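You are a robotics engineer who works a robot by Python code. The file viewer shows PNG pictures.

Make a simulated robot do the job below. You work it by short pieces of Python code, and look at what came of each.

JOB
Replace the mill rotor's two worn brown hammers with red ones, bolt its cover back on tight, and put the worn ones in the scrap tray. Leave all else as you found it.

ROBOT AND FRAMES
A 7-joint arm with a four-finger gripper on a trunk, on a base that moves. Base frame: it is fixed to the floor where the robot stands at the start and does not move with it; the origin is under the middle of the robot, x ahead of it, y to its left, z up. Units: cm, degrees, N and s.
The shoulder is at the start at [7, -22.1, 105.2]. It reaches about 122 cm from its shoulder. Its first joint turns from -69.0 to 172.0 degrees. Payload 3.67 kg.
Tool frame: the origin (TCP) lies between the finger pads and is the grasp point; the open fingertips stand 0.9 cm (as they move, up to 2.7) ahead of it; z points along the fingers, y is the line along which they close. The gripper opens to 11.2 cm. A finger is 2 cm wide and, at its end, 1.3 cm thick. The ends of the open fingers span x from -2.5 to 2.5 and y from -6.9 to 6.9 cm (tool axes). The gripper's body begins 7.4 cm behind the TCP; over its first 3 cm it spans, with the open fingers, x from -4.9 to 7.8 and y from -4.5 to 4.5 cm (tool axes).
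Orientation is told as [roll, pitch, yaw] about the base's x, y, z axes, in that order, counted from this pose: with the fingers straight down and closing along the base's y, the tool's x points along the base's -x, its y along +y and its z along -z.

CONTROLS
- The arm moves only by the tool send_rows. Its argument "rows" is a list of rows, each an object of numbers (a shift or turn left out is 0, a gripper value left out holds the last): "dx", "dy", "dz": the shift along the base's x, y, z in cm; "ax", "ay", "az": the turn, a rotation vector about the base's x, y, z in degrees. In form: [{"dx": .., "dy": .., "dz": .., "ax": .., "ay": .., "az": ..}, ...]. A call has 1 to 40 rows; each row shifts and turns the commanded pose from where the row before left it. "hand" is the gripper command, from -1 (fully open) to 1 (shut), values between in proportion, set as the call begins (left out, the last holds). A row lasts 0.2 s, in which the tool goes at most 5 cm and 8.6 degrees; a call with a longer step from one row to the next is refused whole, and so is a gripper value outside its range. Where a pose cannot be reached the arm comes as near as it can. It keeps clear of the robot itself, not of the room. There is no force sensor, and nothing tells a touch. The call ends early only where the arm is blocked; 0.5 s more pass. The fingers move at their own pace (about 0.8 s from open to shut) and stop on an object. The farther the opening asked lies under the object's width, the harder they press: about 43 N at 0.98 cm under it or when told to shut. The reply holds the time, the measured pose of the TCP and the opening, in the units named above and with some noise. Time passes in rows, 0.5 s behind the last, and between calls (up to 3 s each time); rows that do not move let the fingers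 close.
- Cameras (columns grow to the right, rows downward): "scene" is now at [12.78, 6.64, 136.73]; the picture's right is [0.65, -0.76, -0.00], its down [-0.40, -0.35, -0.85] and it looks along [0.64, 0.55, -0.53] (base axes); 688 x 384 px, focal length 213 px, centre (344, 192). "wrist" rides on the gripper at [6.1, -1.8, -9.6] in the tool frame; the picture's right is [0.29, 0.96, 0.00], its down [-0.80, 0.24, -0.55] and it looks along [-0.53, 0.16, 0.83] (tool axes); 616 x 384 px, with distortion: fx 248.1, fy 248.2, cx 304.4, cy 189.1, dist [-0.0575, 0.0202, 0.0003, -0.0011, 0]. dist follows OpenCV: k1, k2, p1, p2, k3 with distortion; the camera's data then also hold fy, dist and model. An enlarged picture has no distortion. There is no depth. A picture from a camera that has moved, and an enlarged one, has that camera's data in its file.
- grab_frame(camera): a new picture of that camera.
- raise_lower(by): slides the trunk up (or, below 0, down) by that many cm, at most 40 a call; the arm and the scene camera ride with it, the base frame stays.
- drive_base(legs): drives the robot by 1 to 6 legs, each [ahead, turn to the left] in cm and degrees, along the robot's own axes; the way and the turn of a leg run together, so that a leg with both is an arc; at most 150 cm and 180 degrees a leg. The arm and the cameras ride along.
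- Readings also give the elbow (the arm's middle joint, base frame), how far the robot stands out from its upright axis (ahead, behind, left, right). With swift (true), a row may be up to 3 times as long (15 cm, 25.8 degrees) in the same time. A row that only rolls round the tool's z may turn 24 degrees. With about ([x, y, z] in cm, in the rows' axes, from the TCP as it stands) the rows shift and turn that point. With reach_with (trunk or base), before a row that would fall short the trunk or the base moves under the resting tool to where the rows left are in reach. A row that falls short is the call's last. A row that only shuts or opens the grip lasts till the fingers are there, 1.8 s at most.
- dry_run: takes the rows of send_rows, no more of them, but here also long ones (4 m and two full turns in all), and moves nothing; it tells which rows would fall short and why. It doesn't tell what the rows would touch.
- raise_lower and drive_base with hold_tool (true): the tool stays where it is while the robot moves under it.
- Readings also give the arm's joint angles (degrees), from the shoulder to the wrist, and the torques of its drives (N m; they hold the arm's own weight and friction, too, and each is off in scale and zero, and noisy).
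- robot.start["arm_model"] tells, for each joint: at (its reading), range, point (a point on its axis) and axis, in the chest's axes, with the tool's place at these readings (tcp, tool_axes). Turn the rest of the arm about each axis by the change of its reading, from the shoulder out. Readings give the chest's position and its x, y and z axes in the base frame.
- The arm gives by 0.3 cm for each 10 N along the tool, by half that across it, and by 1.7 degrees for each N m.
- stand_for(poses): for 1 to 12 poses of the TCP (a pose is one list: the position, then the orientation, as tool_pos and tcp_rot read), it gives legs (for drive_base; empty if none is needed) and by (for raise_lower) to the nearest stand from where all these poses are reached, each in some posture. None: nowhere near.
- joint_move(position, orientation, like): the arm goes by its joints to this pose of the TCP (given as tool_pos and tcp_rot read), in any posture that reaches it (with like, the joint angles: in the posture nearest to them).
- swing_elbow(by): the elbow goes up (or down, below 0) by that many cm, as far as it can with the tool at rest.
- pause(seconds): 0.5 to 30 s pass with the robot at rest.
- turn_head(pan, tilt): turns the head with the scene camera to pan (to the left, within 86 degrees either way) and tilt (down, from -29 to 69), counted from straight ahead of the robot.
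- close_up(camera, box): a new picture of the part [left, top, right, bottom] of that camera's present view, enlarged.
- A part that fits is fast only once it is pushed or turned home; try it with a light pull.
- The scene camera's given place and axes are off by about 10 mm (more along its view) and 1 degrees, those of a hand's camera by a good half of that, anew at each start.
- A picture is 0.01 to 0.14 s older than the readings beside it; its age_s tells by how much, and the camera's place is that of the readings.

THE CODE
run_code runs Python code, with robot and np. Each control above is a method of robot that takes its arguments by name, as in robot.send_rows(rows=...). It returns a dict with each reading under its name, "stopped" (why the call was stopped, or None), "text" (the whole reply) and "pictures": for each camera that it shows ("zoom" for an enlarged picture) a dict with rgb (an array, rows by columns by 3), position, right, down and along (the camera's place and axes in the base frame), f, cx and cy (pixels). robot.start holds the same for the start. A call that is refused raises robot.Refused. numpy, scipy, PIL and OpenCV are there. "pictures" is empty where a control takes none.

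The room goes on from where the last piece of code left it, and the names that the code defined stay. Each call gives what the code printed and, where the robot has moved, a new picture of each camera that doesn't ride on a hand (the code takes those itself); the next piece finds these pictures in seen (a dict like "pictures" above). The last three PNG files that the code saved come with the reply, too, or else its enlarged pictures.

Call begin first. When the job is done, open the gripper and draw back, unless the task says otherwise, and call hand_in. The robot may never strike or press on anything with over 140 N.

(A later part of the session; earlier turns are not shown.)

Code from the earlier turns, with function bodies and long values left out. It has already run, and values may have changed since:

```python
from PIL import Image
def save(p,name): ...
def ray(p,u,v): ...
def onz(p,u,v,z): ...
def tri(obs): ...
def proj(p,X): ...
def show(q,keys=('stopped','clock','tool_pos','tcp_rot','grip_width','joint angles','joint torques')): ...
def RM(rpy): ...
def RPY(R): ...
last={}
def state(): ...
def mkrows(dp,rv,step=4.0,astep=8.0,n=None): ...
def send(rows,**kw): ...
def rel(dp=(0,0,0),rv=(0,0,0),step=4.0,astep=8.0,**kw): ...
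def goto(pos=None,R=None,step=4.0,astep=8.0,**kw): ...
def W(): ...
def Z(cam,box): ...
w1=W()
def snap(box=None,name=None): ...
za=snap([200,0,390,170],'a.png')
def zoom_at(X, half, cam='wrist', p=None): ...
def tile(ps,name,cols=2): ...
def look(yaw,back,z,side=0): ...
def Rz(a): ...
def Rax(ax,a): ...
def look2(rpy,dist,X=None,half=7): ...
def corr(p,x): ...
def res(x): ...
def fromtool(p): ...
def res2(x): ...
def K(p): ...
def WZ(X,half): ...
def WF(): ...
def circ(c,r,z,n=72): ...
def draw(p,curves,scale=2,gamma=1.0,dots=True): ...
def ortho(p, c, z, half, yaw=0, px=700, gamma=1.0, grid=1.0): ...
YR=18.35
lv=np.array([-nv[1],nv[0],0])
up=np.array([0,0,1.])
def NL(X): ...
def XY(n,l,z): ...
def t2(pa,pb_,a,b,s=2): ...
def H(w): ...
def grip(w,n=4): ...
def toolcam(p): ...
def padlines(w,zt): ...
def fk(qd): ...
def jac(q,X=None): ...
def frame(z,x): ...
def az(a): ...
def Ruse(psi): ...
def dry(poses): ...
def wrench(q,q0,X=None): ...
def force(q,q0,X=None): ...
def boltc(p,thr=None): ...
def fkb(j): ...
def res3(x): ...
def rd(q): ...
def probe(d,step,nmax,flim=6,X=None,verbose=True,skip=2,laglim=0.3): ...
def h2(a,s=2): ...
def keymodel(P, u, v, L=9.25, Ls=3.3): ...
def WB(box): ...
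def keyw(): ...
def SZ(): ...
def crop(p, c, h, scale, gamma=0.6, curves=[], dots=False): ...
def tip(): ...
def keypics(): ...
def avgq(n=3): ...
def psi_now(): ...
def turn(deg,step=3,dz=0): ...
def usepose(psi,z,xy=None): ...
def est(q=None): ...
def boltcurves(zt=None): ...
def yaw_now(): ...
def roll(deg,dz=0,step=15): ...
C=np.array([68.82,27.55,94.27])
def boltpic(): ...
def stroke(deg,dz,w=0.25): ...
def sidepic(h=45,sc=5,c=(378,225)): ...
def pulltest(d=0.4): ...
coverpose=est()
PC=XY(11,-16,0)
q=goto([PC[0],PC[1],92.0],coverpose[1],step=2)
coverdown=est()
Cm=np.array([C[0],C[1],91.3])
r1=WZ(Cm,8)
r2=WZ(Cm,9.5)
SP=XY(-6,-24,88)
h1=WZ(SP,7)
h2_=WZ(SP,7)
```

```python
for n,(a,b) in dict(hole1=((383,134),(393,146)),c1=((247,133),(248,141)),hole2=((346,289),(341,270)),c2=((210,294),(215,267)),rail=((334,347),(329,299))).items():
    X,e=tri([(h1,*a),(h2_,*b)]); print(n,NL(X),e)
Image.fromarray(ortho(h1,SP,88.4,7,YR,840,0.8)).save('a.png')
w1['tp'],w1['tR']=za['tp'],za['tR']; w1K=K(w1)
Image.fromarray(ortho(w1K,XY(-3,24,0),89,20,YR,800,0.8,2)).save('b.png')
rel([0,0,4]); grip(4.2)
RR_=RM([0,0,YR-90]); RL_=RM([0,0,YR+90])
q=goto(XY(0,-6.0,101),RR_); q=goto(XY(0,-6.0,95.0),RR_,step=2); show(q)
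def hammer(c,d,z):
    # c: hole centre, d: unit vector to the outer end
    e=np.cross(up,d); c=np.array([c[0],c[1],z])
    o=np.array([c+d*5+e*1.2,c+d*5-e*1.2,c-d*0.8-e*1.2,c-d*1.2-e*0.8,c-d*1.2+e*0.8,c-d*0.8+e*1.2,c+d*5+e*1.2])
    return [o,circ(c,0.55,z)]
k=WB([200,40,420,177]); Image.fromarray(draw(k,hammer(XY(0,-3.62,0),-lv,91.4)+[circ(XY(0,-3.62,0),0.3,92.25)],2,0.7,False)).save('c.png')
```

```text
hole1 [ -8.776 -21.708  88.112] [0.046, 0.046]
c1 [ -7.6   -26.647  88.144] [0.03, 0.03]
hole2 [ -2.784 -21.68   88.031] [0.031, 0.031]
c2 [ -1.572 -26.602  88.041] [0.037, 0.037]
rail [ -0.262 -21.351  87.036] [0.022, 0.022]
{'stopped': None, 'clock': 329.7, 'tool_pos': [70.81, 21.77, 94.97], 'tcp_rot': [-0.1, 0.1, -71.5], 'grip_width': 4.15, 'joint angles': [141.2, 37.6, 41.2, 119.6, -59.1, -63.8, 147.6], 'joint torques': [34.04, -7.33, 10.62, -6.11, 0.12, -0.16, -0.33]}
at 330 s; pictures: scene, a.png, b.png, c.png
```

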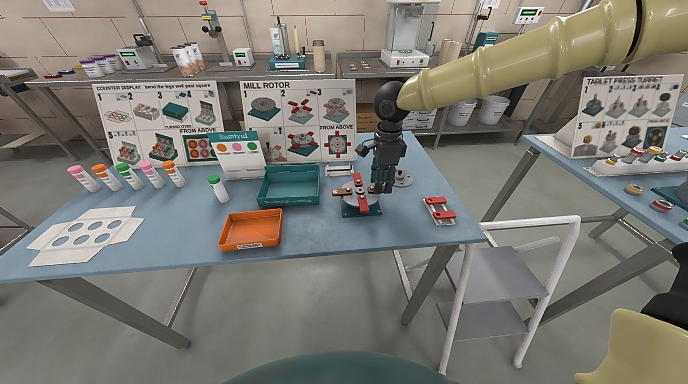

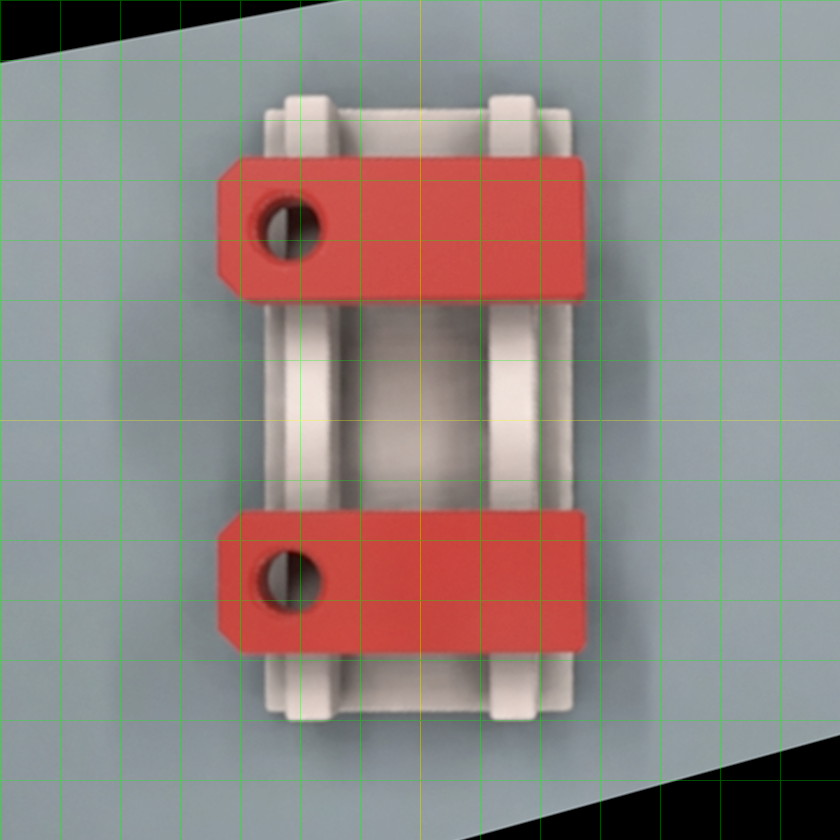

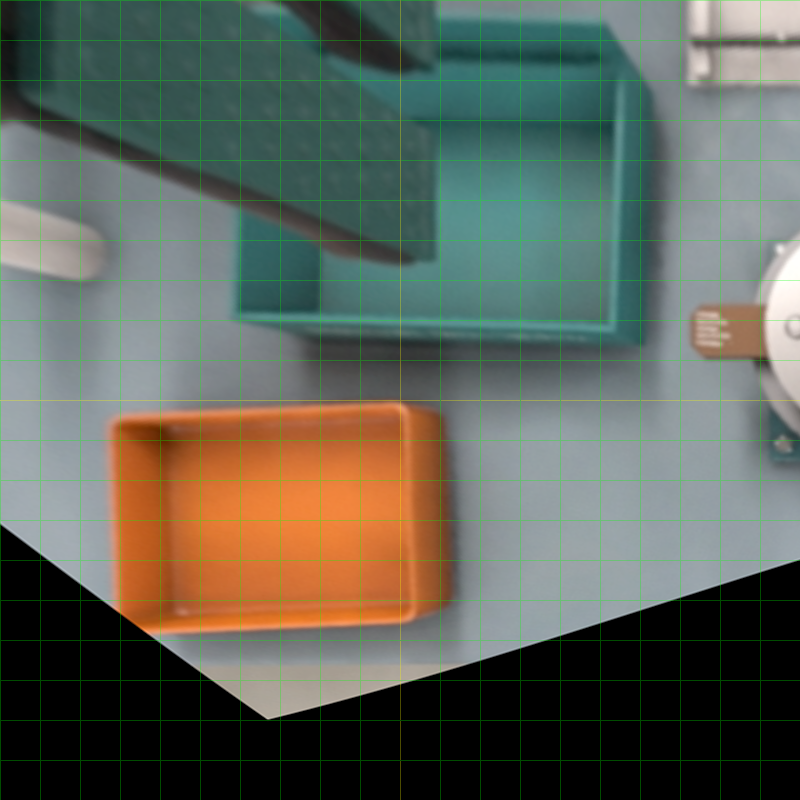

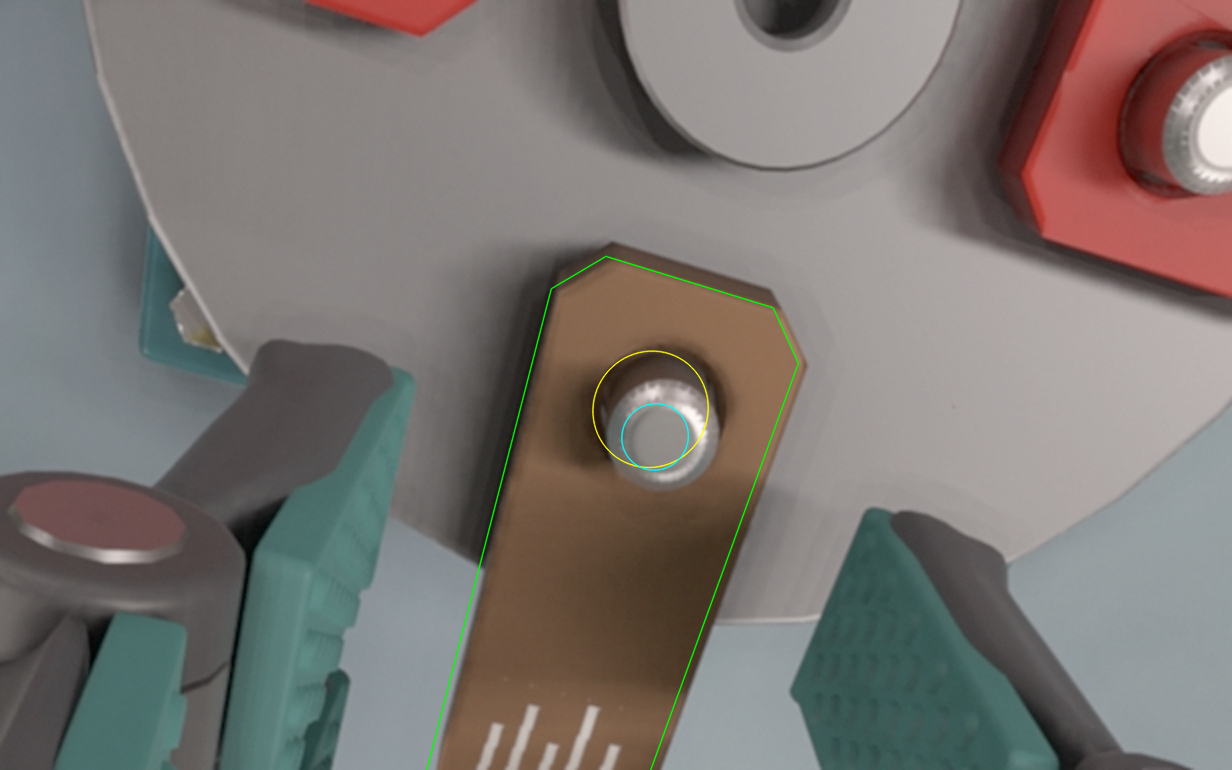

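```python
goto(XY(0.05,-6.0,93.7),RR_,step=0.7)
lg=probe([0,0,-1],0.12,9,flim=5,laglim=0.22,skip=1)
rel([0,0,0.42]); print(est()[0])
grip(3.0,2); q=grip(0,4); show(q); poseR=est(); print(NL(poseR[0]))
HB=[250,60,370,135]
refR=WB(HB); Image.fromarray(draw(refR,[],2,0.7)).save('a.png')
lg=probe([0,0,1],0.3,8,flim=14,laglim=0.45,skip=1)
refR2=WB(HB); Image.fromarray(draw(refR2,[],2,0.7)).save('b.png')
```

```text
0 [70.79 22.07 93.57] [70.81, 22.06, 93.58] [-0.1, 0.1, -71.5] lag 0.00 F [0. 0. 0.]
1 [70.83 22.03 93.41] [70.89, 22.12, 93.39] [-0.1, 0.1, -71.5] lag -0.04 F [ 0.2  0.1 -0.8]
2 [70.85 22.1  93.4 ] [70.82, 21.95, 93.36] [-0.1, 0.1, -71.5] lag 0.06 F [-1.1 -2.2  1.2]
3 [70.88 22.06 93.34] [70.82, 21.94, 93.34] [0.0, 0.2, -71.5] lag 0.13 F [-0.8 -1.4 -2.7]
4 [70.82 22.09 93.24] [70.81, 21.93, 93.34] [0.1, 0.2, -71.5] lag 0.14 F [ 0.8 -0.1 -6.1]
[70.82  22.099 93.419]
{'stopped': None, 'clock': 335.3, 'tool_pos': [70.84, 21.98, 93.49], 'tcp_rot': [-0.1, 0.2, -71.5], 'grip_width': 2.42, 'joint angles': [140.2, 37.0, 40.7, 119.7, -59.9, -62.4, 148.0], 'joint torques': [35.5, -6.72, 10.67, -7.04, -0.11, 0.4, -0.25]}
[ 0.14  -5.864 93.433]
0 [70.87 22.03 93.76] [70.77, 21.93, 93.75] [-0.1, 0.2, -71.5] lag 0.00 F [0. 0. 0.]
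1 [70.83 22.08 94.05] [70.8, 22.1, 94.07] [-0.1, 0.1, -71.4] lag 0.00 F [ 0.4  1.6 -1.1]
2 [70.83 22.01 94.33] [70.8, 21.94, 94.5] [-0.1, 0.1, -71.4] lag 0.03 F [ 0.3  1.5 -0.2]
3 [70.77 22.07 94.6 ] [70.74, 22.0, 94.67] [-0.1, 0.1, -71.5] lag 0.06 F [ 0.8  2.7 -0.2]
4 [70.78 22.02 94.92] [70.67, 22.04, 94.86] [-0.1, 0.1, -71.5] lag 0.03 F [ 0.3  1.5 -0.4]
5 [70.76 21.99 95.31] [70.72, 21.94, 95.29] [0.0, 0.2, -71.5] lag -0.06 F [ 0.6 -0.  -2. ]
6 [70.84 22.03 95.61] [70.85, 22.21, 95.68] [-0.1, 0.2, -71.5] lag -0.05 F [ 0.1  0.  -0.1]
7 [70.93 22.03 95.94] [70.93, 21.93, 95.91] [0.0, 0.2, -71.5] lag -0.08 F [ 0.7  1.7 -1.6]
at 340 s; pictures: scene, a.png, b.png
```

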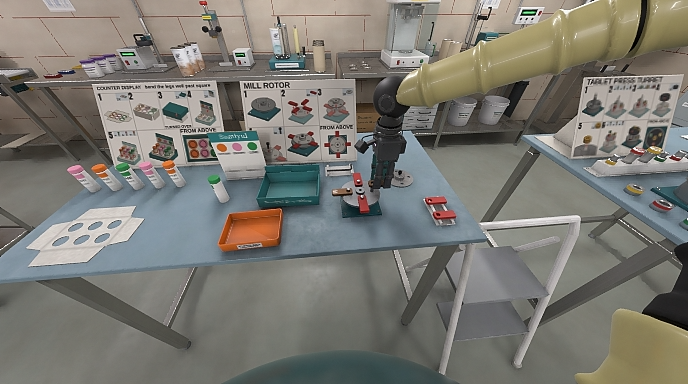

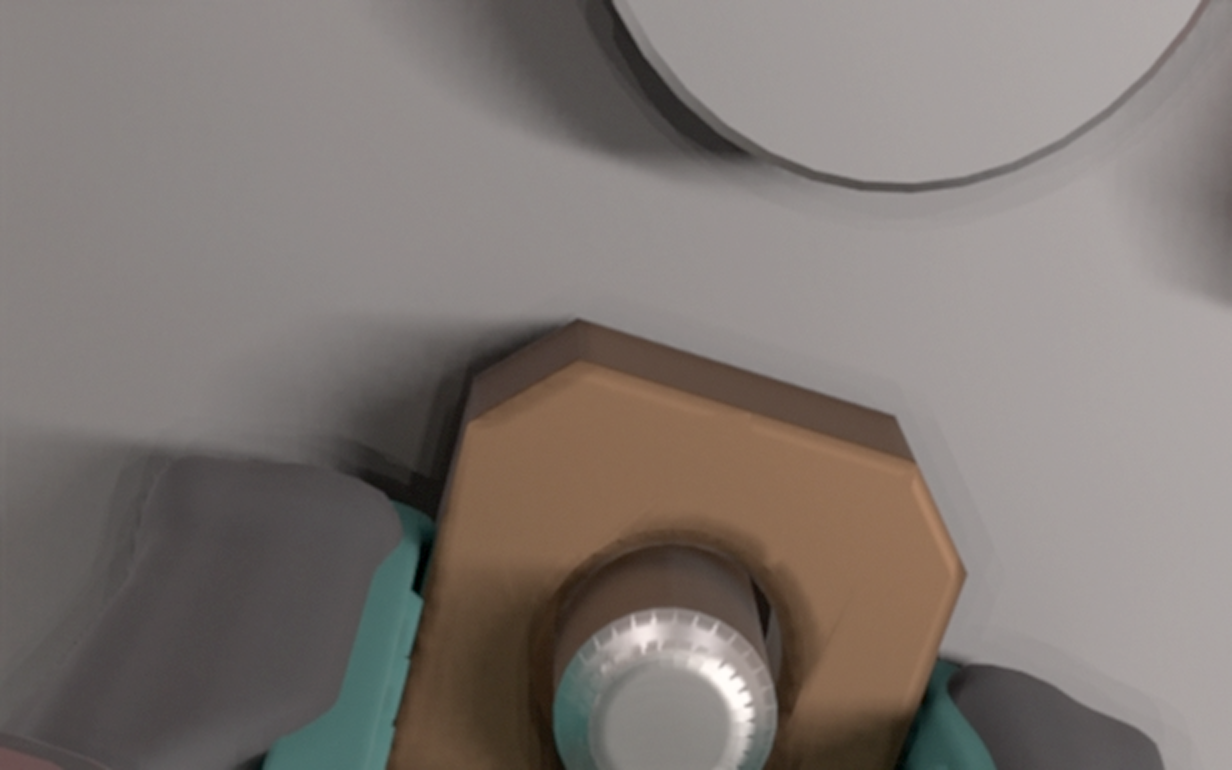

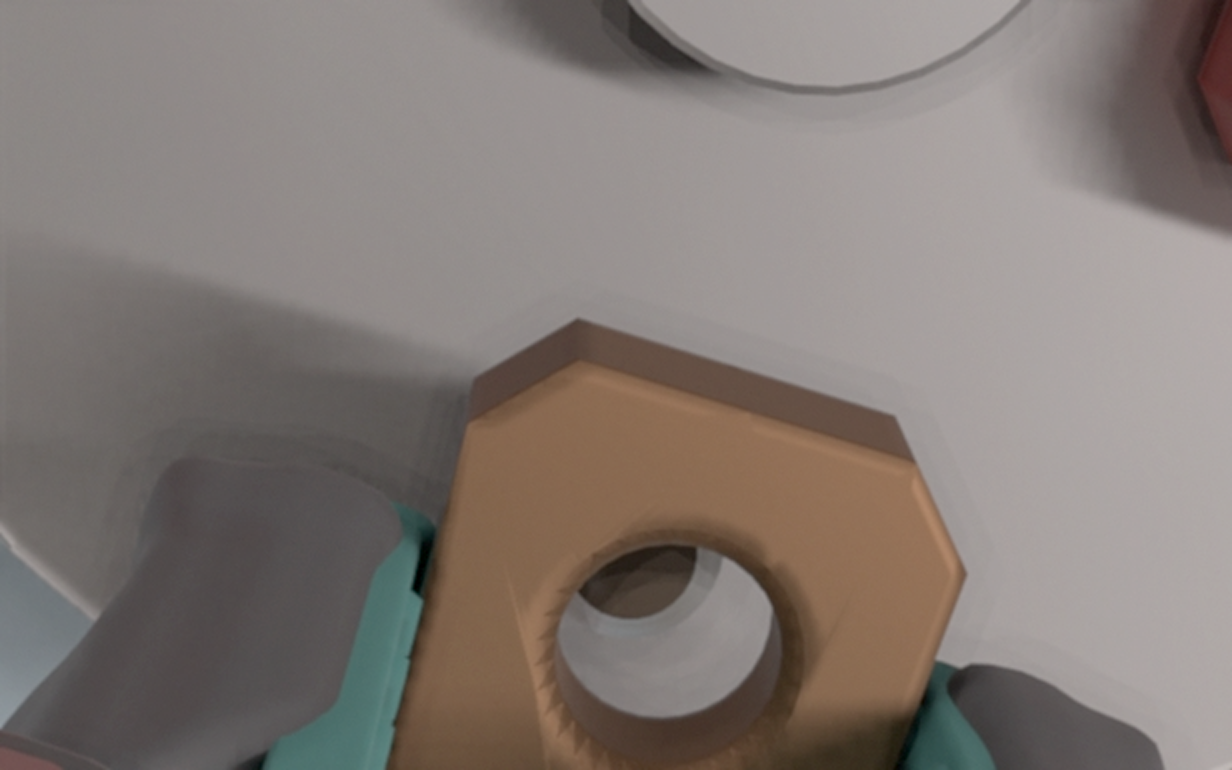

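```python
rel([0,0,7],step=2)
goto(XY(-6,10,103),[0,0,YR-30]); q=goto(XY(-8.85,33.4,100),[0,0,YR]); show(q)
w=WF(); save(w,'a.png')
Image.fromarray(ortho(w,XY(-8.85,31,0),89.3,10,YR,700,0.8,1)).save('b.png')
save(zoom_at(XY(-8.85,31,92),10,'scene'),'c.png')
```

```text
{'stopped': None, 'clock': 345.7, 'tool_pos': [50.02, 56.32, 99.68], 'tcp_rot': [0.1, 0.0, 18.4], 'grip_width': 2.42, 'joint angles': [127.3, 4.9, 72.8, 104.9, -55.2, -70.3, 88.3], 'joint torques': [38.81, 9.74, 11.61, -7.19, 0.06, -0.22, -0.42]}
at 346 s; pictures: scene, a.png, b.png, c.png
```

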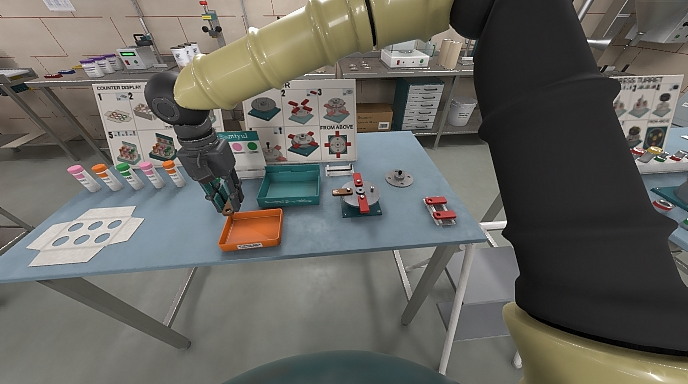

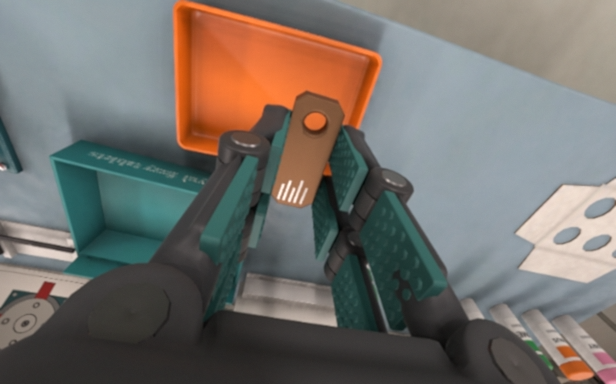

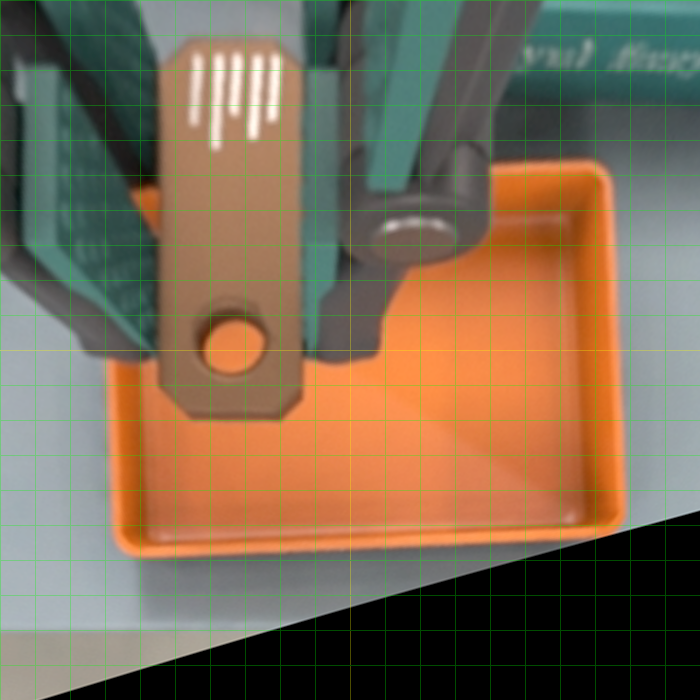

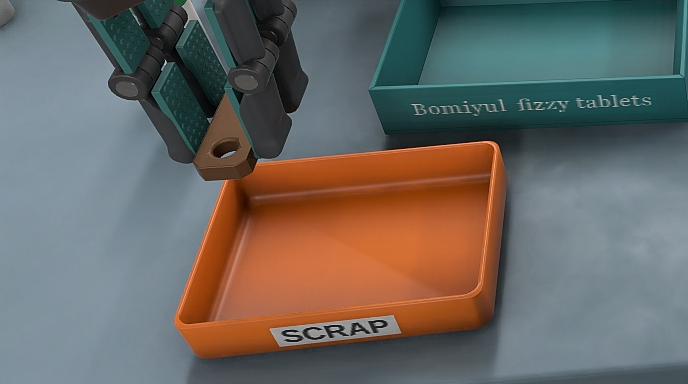

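```python
goto(XY(-8.7,33.0,93),[0,0,YR+2],step=2.5); goto(XY(-8.7,33.0,90.1),[0,0,YR+2],step=1.5)
lg=probe([0,0,-1],0.15,10,flim=5,laglim=0.25,skip=1)
rel([0,0,0.15]); grip(3.3); rel([0,0,2],step=1); rel([0,0,11])
save(zoom_at(XY(-8.85,31,88),7,'scene'),'a.png')
grip(4.2)
goto(XY(-2,14,103),[0,0,YR+50]); goto(XY(0,6.0,101),RL_); q=goto(XY(0.05,6.0,95.0),RL_,step=2); show(q)
k=WB([200,40,420,177]); Image.fromarray(draw(k,hammer(XY(0,3.62,0),lv,91.6)+[circ(XY(0,3.62,0),0.3,92.4)],2,0.7,False)).save('c.png')
```

```text
0 [50.13 56.21 90.02] [50.13, 56.21, 90.07] [0.1, -0.3, 20.5] lag 0.00 F [0. 0. 0.]
1 [50.25 56.19 89.87] [50.27, 56.17, 89.81] [0.1, -0.3, 20.5] lag -0.01 F [-1.5 -0.4  0.3]
2 [50.13 56.26 89.64] [50.03, 56.38, 89.66] [0.0, -0.3, 20.5] lag -0.09 F [-0.5 -0.5  1.3]
3 [50.11 56.23 89.53] [50.04, 56.16, 89.54] [0.1, -0.3, 20.5] lag -0.04 F [-0.7  2.7 -1.5]
4 [50.09 56.26 89.34] [50.13, 56.38, 89.34] [0.1, -0.3, 20.5] lag -0.08 F [-1.4 -0.4  0.6]
5 [50.1  56.32 89.28] [50.15, 56.29, 89.37] [-0.1, -0.3, 20.7] lag 0.00 F [-0.1 -0.9  0.4]
6 [50.16 56.28 89.24] [50.16, 56.25, 89.36] [0.1, -0.2, 20.5] lag 0.12 F [-0.8  0.6 -4.2]
7 [50.05 56.3  89.22] [50.14, 56.24, 89.35] [0.0, -0.1, 20.5] lag 0.24 F [-1.4  1.7 -9.5]
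{'stopped': None, 'clock': 361.0, 'tool_pos': [67.03, 33.28, 95.07], 'tcp_rot': [-0.3, 0.4, 108.5], 'grip_width': 4.17, 'joint angles': [113.1, 36.4, 77.5, 116.0, -73.0, -83.8, -13.2], 'joint torques': [40.83, -0.1, 13.36, -3.94, -0.03, -0.12, -0.17]}
at 361 s; pictures: scene, a.png, c.png
```

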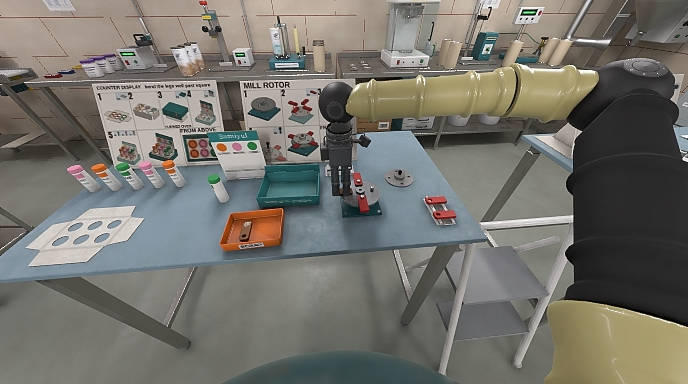

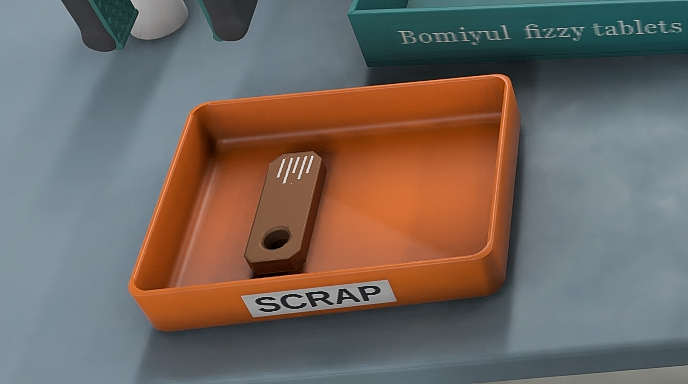

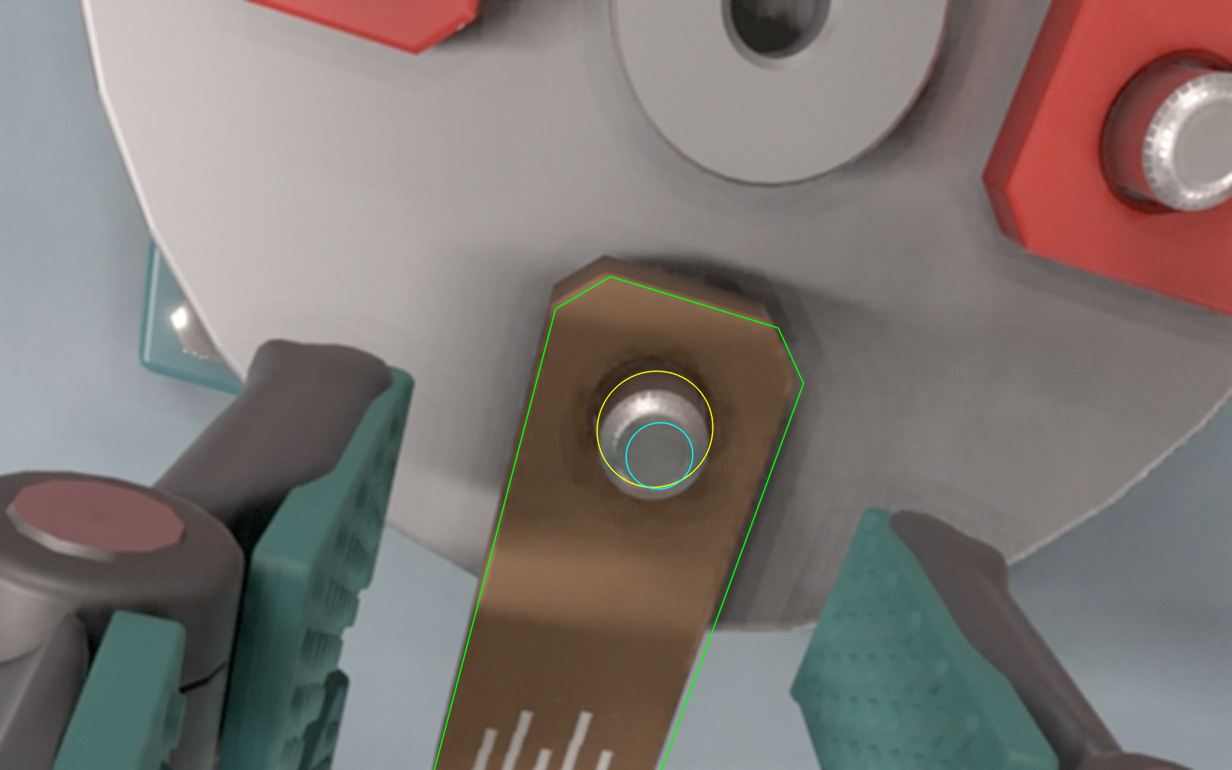

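```python
goto(XY(0.05,5.9,93.9),RL_,step=0.7); goto(XY(0.05,5.9,93.48),RL_,step=0.7); print(NL(est()[0]))
grip(3.0,2); q=grip(0,4); show(q); poseL=est(); print(NL(poseL[0]))
HB=[250,75,370,150]
refL=WB(HB); Image.fromarray(draw(refL,[],2,0.7)).save('a.png')
lg=probe([0,0,1],0.3,8,flim=14,laglim=0.45,skip=1)
refL2=WB(HB); Image.fromarray(draw(refL2,[],2,0.7)).save('b.png')
```

```text
[ 0.102  5.787 93.572]
{'stopped': None, 'clock': 364.3, 'tool_pos': [67.0, 33.0, 93.65], 'tcp_rot': [-0.1, 0.3, 107.9], 'grip_width': 2.41, 'joint angles': [112.6, 36.6, 76.4, 116.5, -73.8, -82.6, -12.7], 'joint torques': [40.65, -0.12, 13.25, -4.11, -0.28, -0.3, -0.36]}
[ 0.027  5.805 93.579]
0 [67.01 33.16 93.87] [67.04, 33.18, 93.9] [-0.1, 0.3, 107.9] lag 0.00 F [0. 0. 0.]
1 [67.05 33.07 94.19] [67.09, 33.1, 94.29] [-0.2, 0.3, 108.0] lag -0.02 F [-0.8  1.  -1.8]
2 [66.97 33.07 94.47] [67.06, 33.03, 94.52] [-0.2, 0.3, 108.0] lag -0.00 F [-0.7  0.6 -0.9]
3 [67.03 33.09 94.8 ] [66.95, 33.17, 94.88] [-0.2, 0.3, 108.0] lag -0.04 F [-0.3  1.7 -1.6]
4 [67.03 33.14 95.02] [67.08, 33.15, 95.13] [-0.1, 0.3, 107.9] lag 0.04 F [ 0.1  2.2 -2.1]
5 [67.05 33.16 95.33] [66.95, 33.16, 95.39] [-0.2, 0.3, 108.0] lag 0.04 F [ 0.9  1.  -2.3]
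6 [67.06 33.16 95.72] [67.08, 33.29, 95.7] [-0.2, 0.3, 107.9] lag -0.06 F [ 0.6  2.5 -2.9]
7 [67.09 33.14 95.95] [66.97, 33.12, 96.02] [-0.2, 0.3, 107.9] lag 0.02 F [ 0.4  2.7 -3.2]
at 369 s; pictures: scene, a.png, b.png
```

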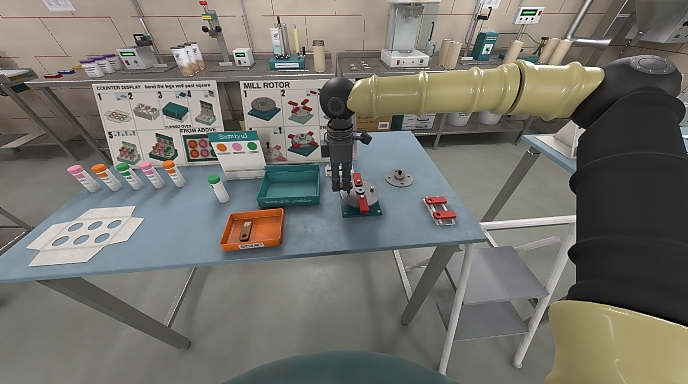

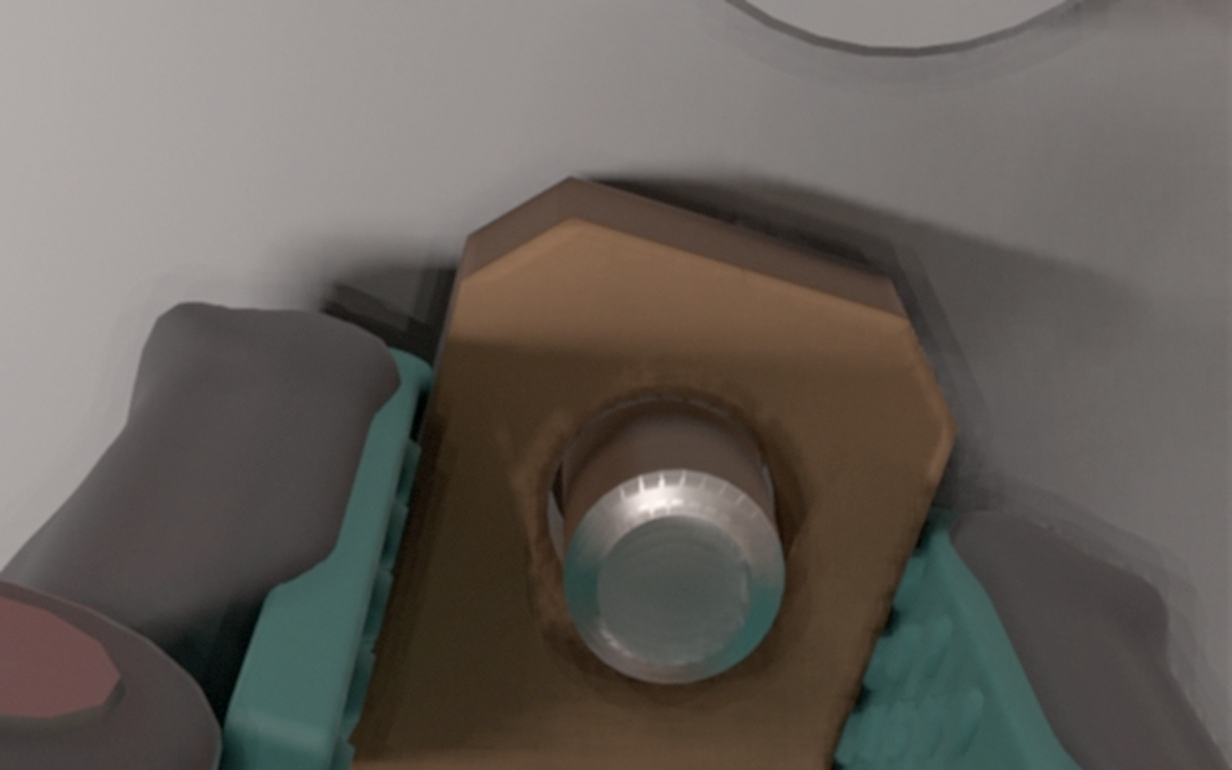

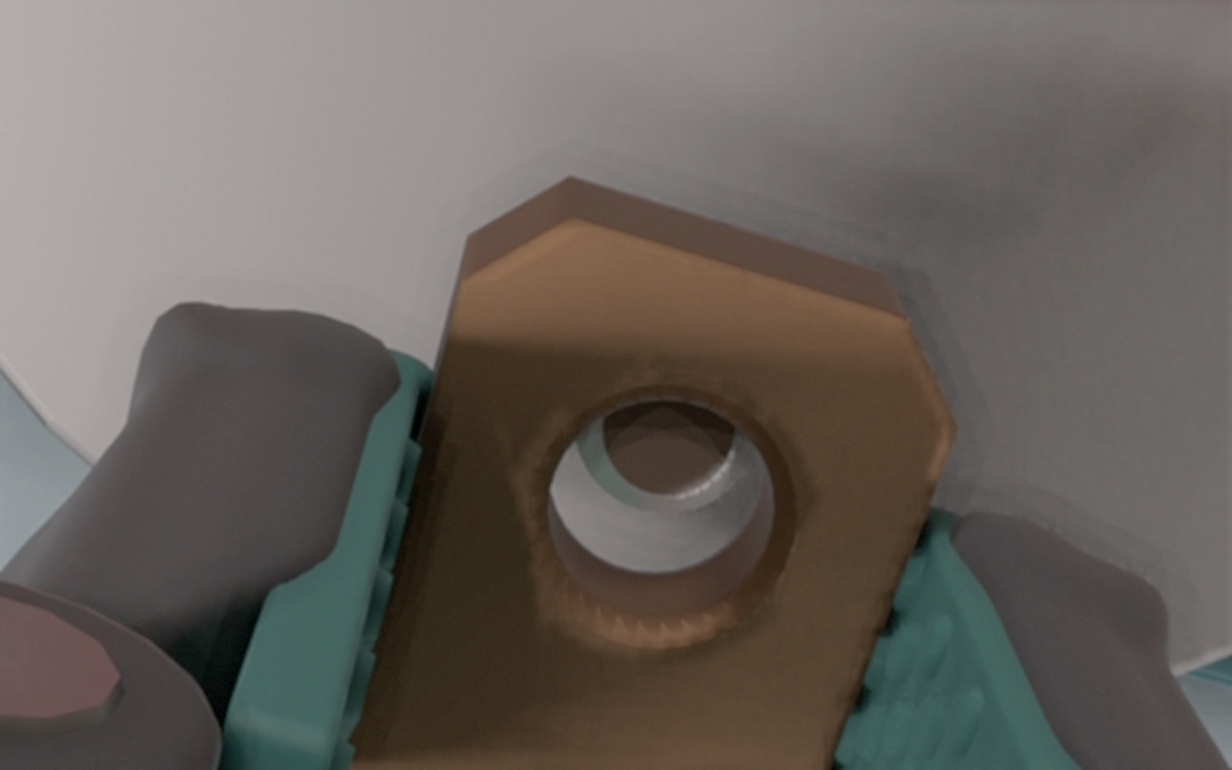

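```python
rel([0,0,6],step=2)
goto(XY(-4,17,102),[0,0,YR+45]); goto(XY(-8.55,27.9,100),[0,0,YR+2])
goto(XY(-8.55,27.9,93),[0,0,YR+2],step=2.5); goto(XY(-8.55,27.9,90.0),[0,0,YR+2],step=1.5)
lg=probe([0,0,-1],0.15,10,flim=5,laglim=0.25,skip=1)
rel([0,0,0.15]); grip(3.3); rel([0,0,2],step=1); rel([0,0,11])
save(zoom_at(XY(-8.85,31,88),7,'scene'),'a.png')
grip(3.8)
goto(XY(-4,0,103),[0,0,YR-30]); goto(XY(-2.78,-23.95,101),RR_); q=goto(XY(-2.78,-23.95,91.9),RR_,step=2); show(q)
k=WB([200,40,420,177]); Image.fromarray(draw(k,hammer(XY(-2.78,-21.68,0),-lv,88.3),2,0.7,False)).save('c.png')
```

```text
0 [51.93 51.41 90.09] [51.98, 51.29, 90.05] [-0.3, 0.0, 20.3] lag 0.00 F [0. 0. 0.]
1 [51.89 51.37 89.87] [51.95, 51.37, 89.84] [-0.5, 0.1, 20.3] lag -0.07 F [0.8 0.9 0.4]
2 [51.95 51.36 89.69] [52.03, 51.36, 89.55] [-0.5, 0.1, 20.3] lag -0.10 F [ 0.7 -0.4  0.2]
3 [51.94 51.29 89.57] [51.91, 51.25, 89.5] [-0.5, 0.1, 20.3] lag -0.07 F [0.6 0.4 0.2]
4 [51.89 51.35 89.46] [51.88, 51.37, 89.44] [-0.2, 0.0, 20.3] lag -0.03 F [ 1.3 -0.4 -1.6]
5 [51.92 51.35 89.42] [51.88, 51.42, 89.44] [-0.2, 0.1, 20.3] lag 0.08 F [ 0.3  2.3 -4.2]
6 [51.91 51.39 89.42] [51.88, 51.42, 89.43] [-0.1, 0.1, 20.3] lag 0.23 F [ 0.7  1.7 -7.1]
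{'stopped': None, 'clock': 389.6, 'tool_pos': [73.75, 4.19, 91.84], 'tcp_rot': [-0.2, -0.1, -71.5], 'grip_width': 3.75, 'joint angles': [142.3, 61.6, 38.3, 122.5, -72.6, -76.1, 138.2], 'joint torques': [27.11, -15.75, 12.29, -4.66, -0.11, -0.05, -0.22]}
at 390 s; pictures: scene, a.png, c.png
```

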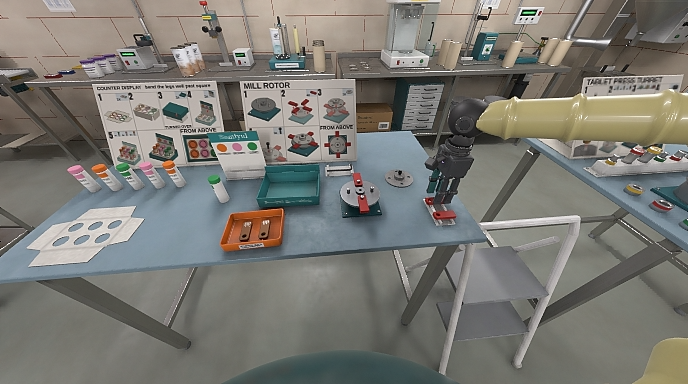

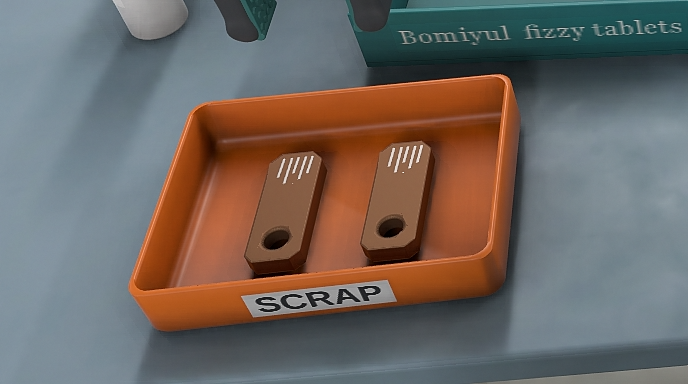

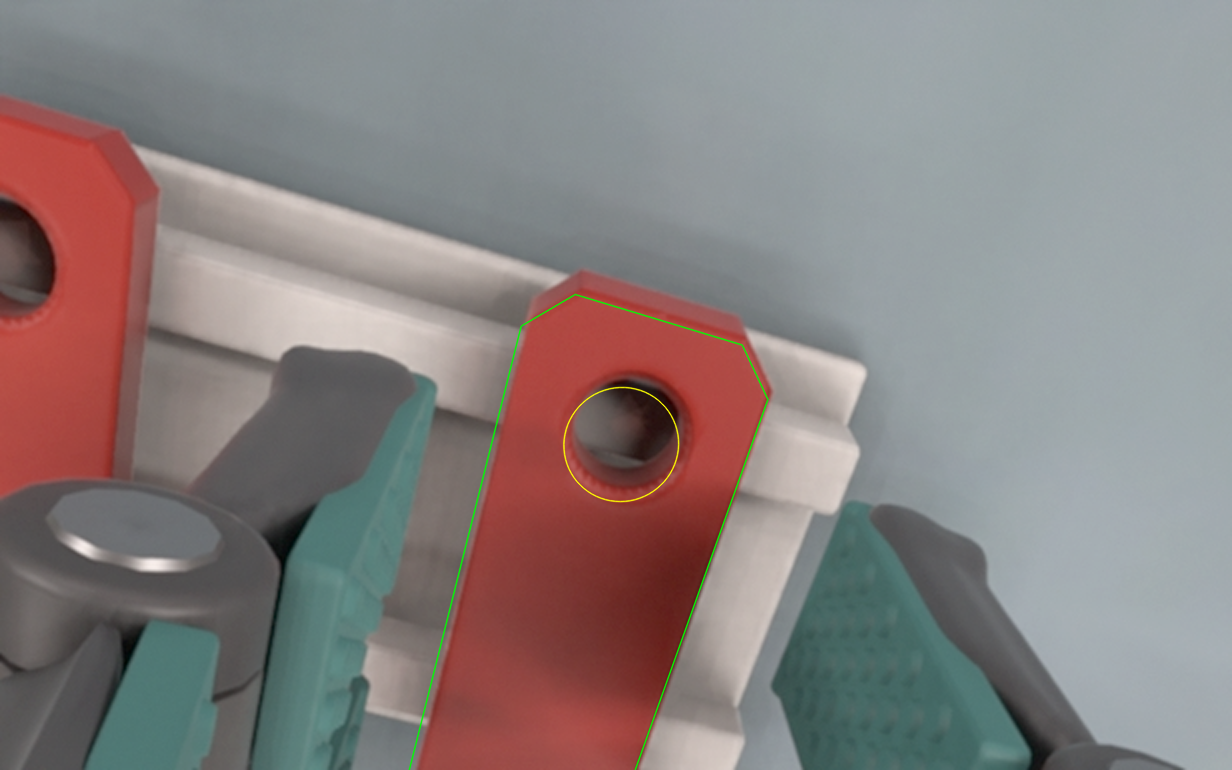

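```python
goto(XY(-2.75,-23.83,90.9),RR_,step=0.7); goto(XY(-2.75,-23.83,90.45),RR_,step=0.7)
lg=probe([0,0,-1],0.12,9,flim=4,laglim=0.22,skip=1)
rel([0,0,0.42]); print(NL(est()[0]))
k=WB(HB); Image.fromarray(draw(k,[],2,0.7)).save('a.png')
grip(3.0,2); q=grip(0,4); show(q); poseS=est(); print(NL(poseS[0]))
rel([0,0,2],step=0.7)
kS=WB(HB); Image.fromarray(draw(kS,[],2,0.7)).save('b.png')
```

```text
0 [73.57  3.99 90.36] [73.56, 4.01, 90.44] [0.4, 0.4, -71.6] lag 0.00 F [0. 0. 0.]
1 [73.62  3.97 90.14] [73.6, 3.97, 90.19] [0.4, 0.4, -71.7] lag -0.10 F [ 0.3  3.3 -0.5]
2 [73.74  3.93 90.18] [73.73, 3.92, 90.27] [0.4, 0.4, -71.6] lag 0.06 F [-0.   2.3 -0.5]
3 [73.77  3.97 90.03] [73.82, 4.0, 90.01] [0.4, 0.4, -71.7] lag 0.03 F [-0.1  2.5  0.3]
4 [73.75  3.92 89.94] [73.83, 3.98, 89.97] [0.3, 0.3, -71.7] lag 0.06 F [ 1.3  1.7 -3.1]
5 [73.74  3.96 89.87] [73.84, 3.98, 89.96] [0.2, 0.3, -71.6] lag 0.11 F [ 1.4  4.5 -5.3]
[ -2.757 -23.866  90.211]
{'stopped': None, 'clock': 396.6, 'tool_pos': [73.73, 3.87, 90.27], 'tcp_rot': [0.3, 0.4, -71.5], 'grip_width': 2.41, 'joint angles': [141.8, 62.1, 37.1, 123.1, -73.9, -74.2, 138.4], 'joint torques': [27.97, -16.21, 12.37, -3.75, 0.0, -0.14, -0.27]}
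[ -2.776 -23.956  90.235]
at 398 s; pictures: scene, a.png, b.png
```

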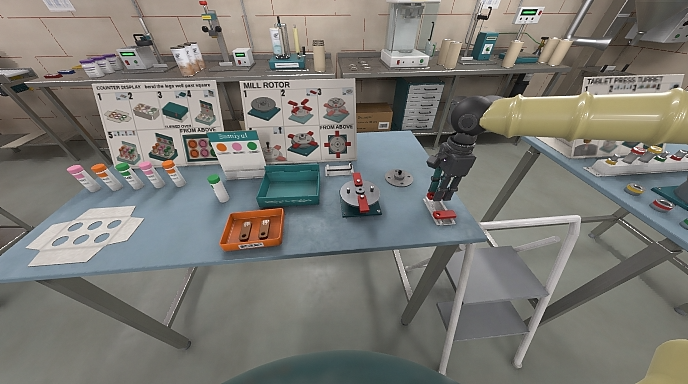

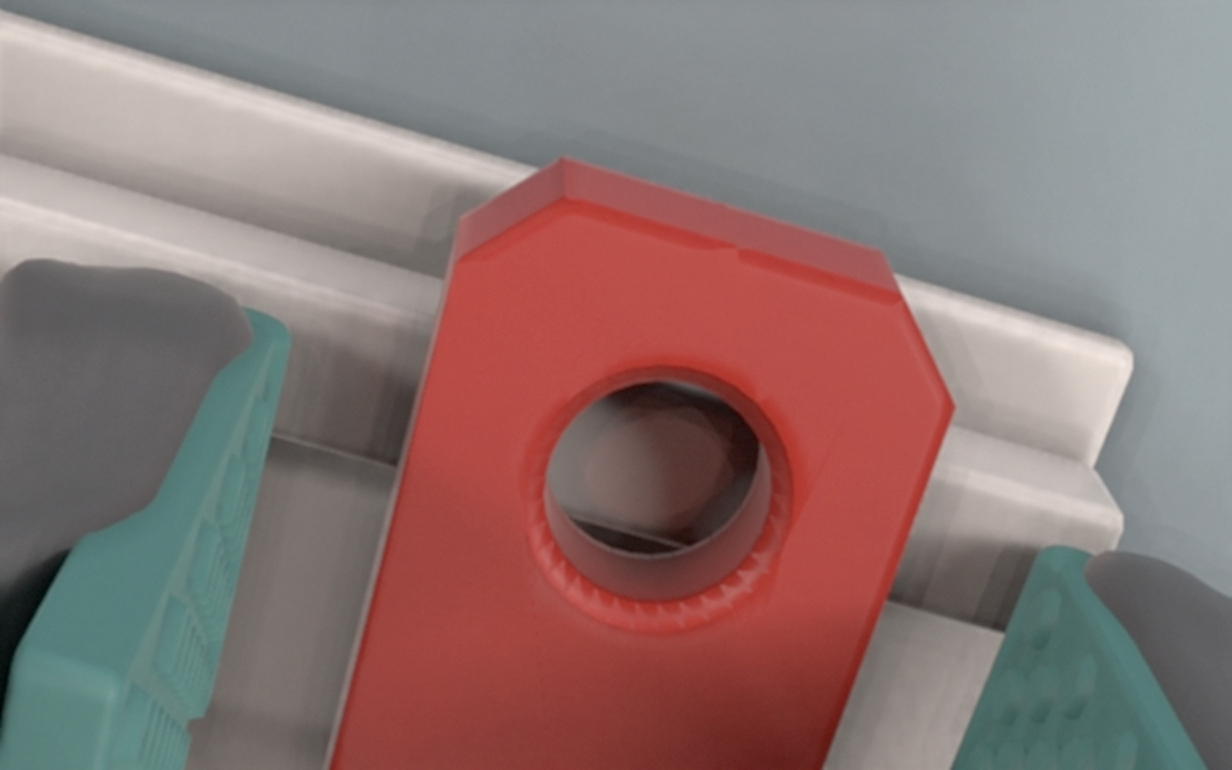

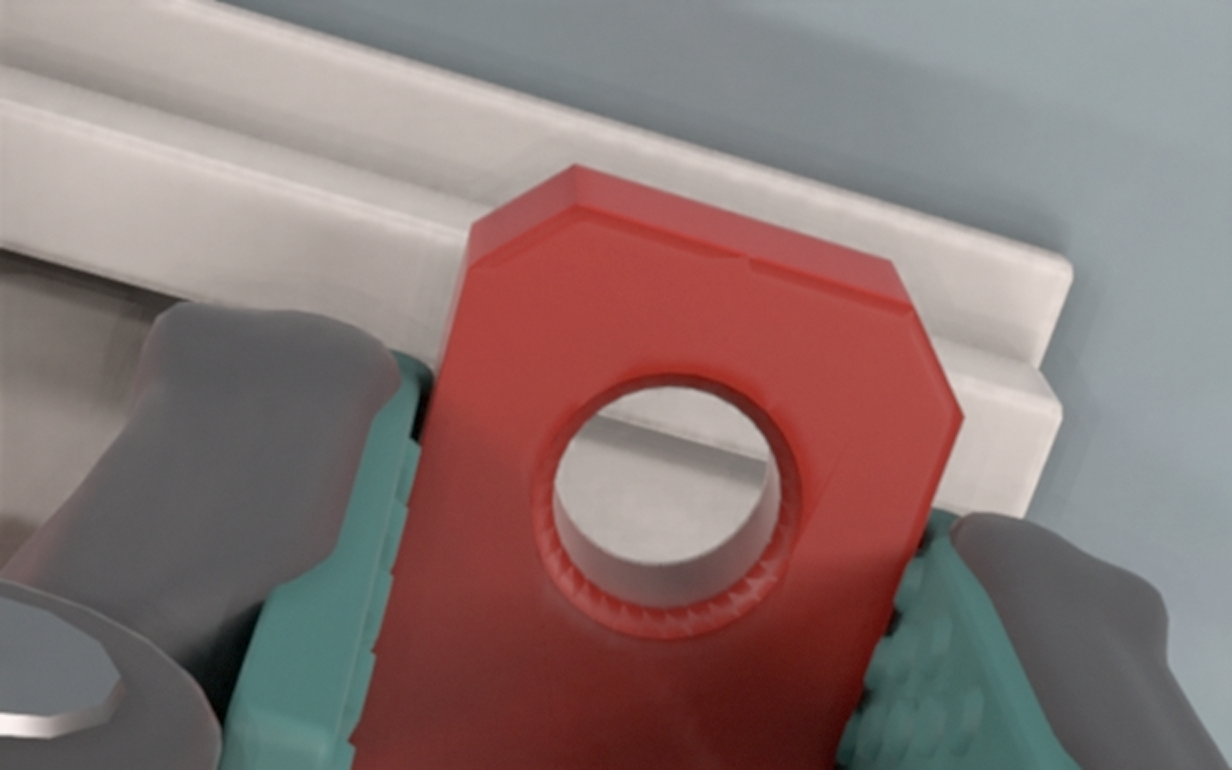

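```python
rel([0,0,8]); 
pR=poseR[0]
goto([pR[0],pR[1],100],RR_); goto([pR[0],pR[1],96.2],RR_,step=1.5); q=goto([pR[0],pR[1],95.55],RR_,step=0.7); show(q); print(NL(est()[0]))
def holeT(p,u,v,zt): 
    t=toolcam(p); return onz(t,*h2((u,v)),zt)
hT=holeT(kS,666,505,1.87); print(hT)
def holecurves(hT,dz):
    return [circ(hT,0.63,1.87),circ(hT,0.53,2.8),circ(hT,0.5,2.87+dz+0.17),circ(hT,0.33,2.87+dz)]
k=WB(HB); dz=est()[0][2]-2.87-92.4; print(dz)
Image.fromarray(draw(toolcam(k),holecurves(hT,dz),2,0.7,True)).save('a.png')
Image.fromarray(draw(zoom_at(XY(0,-4.6,94),3,'scene'),[],2,0.7)).save('b.png')
```

```text
{'stopped': None, 'clock': 401.7, 'tool_pos': [70.69, 22.13, 95.54], 'tcp_rot': [-0.1, 0.4, -71.7], 'grip_width': 2.41, 'joint angles': [137.0, 41.0, 47.9, 119.1, -62.2, -68.8, 150.1], 'joint torques': [34.35, -7.27, 11.93, -5.6, -0.05, -0.1, -0.22]}
[ 0.159 -5.796 95.627]
[ 2.355 -0.066  1.87 ]
0.35732739197382557
at 402 s; pictures: scene, a.png, b.png
```

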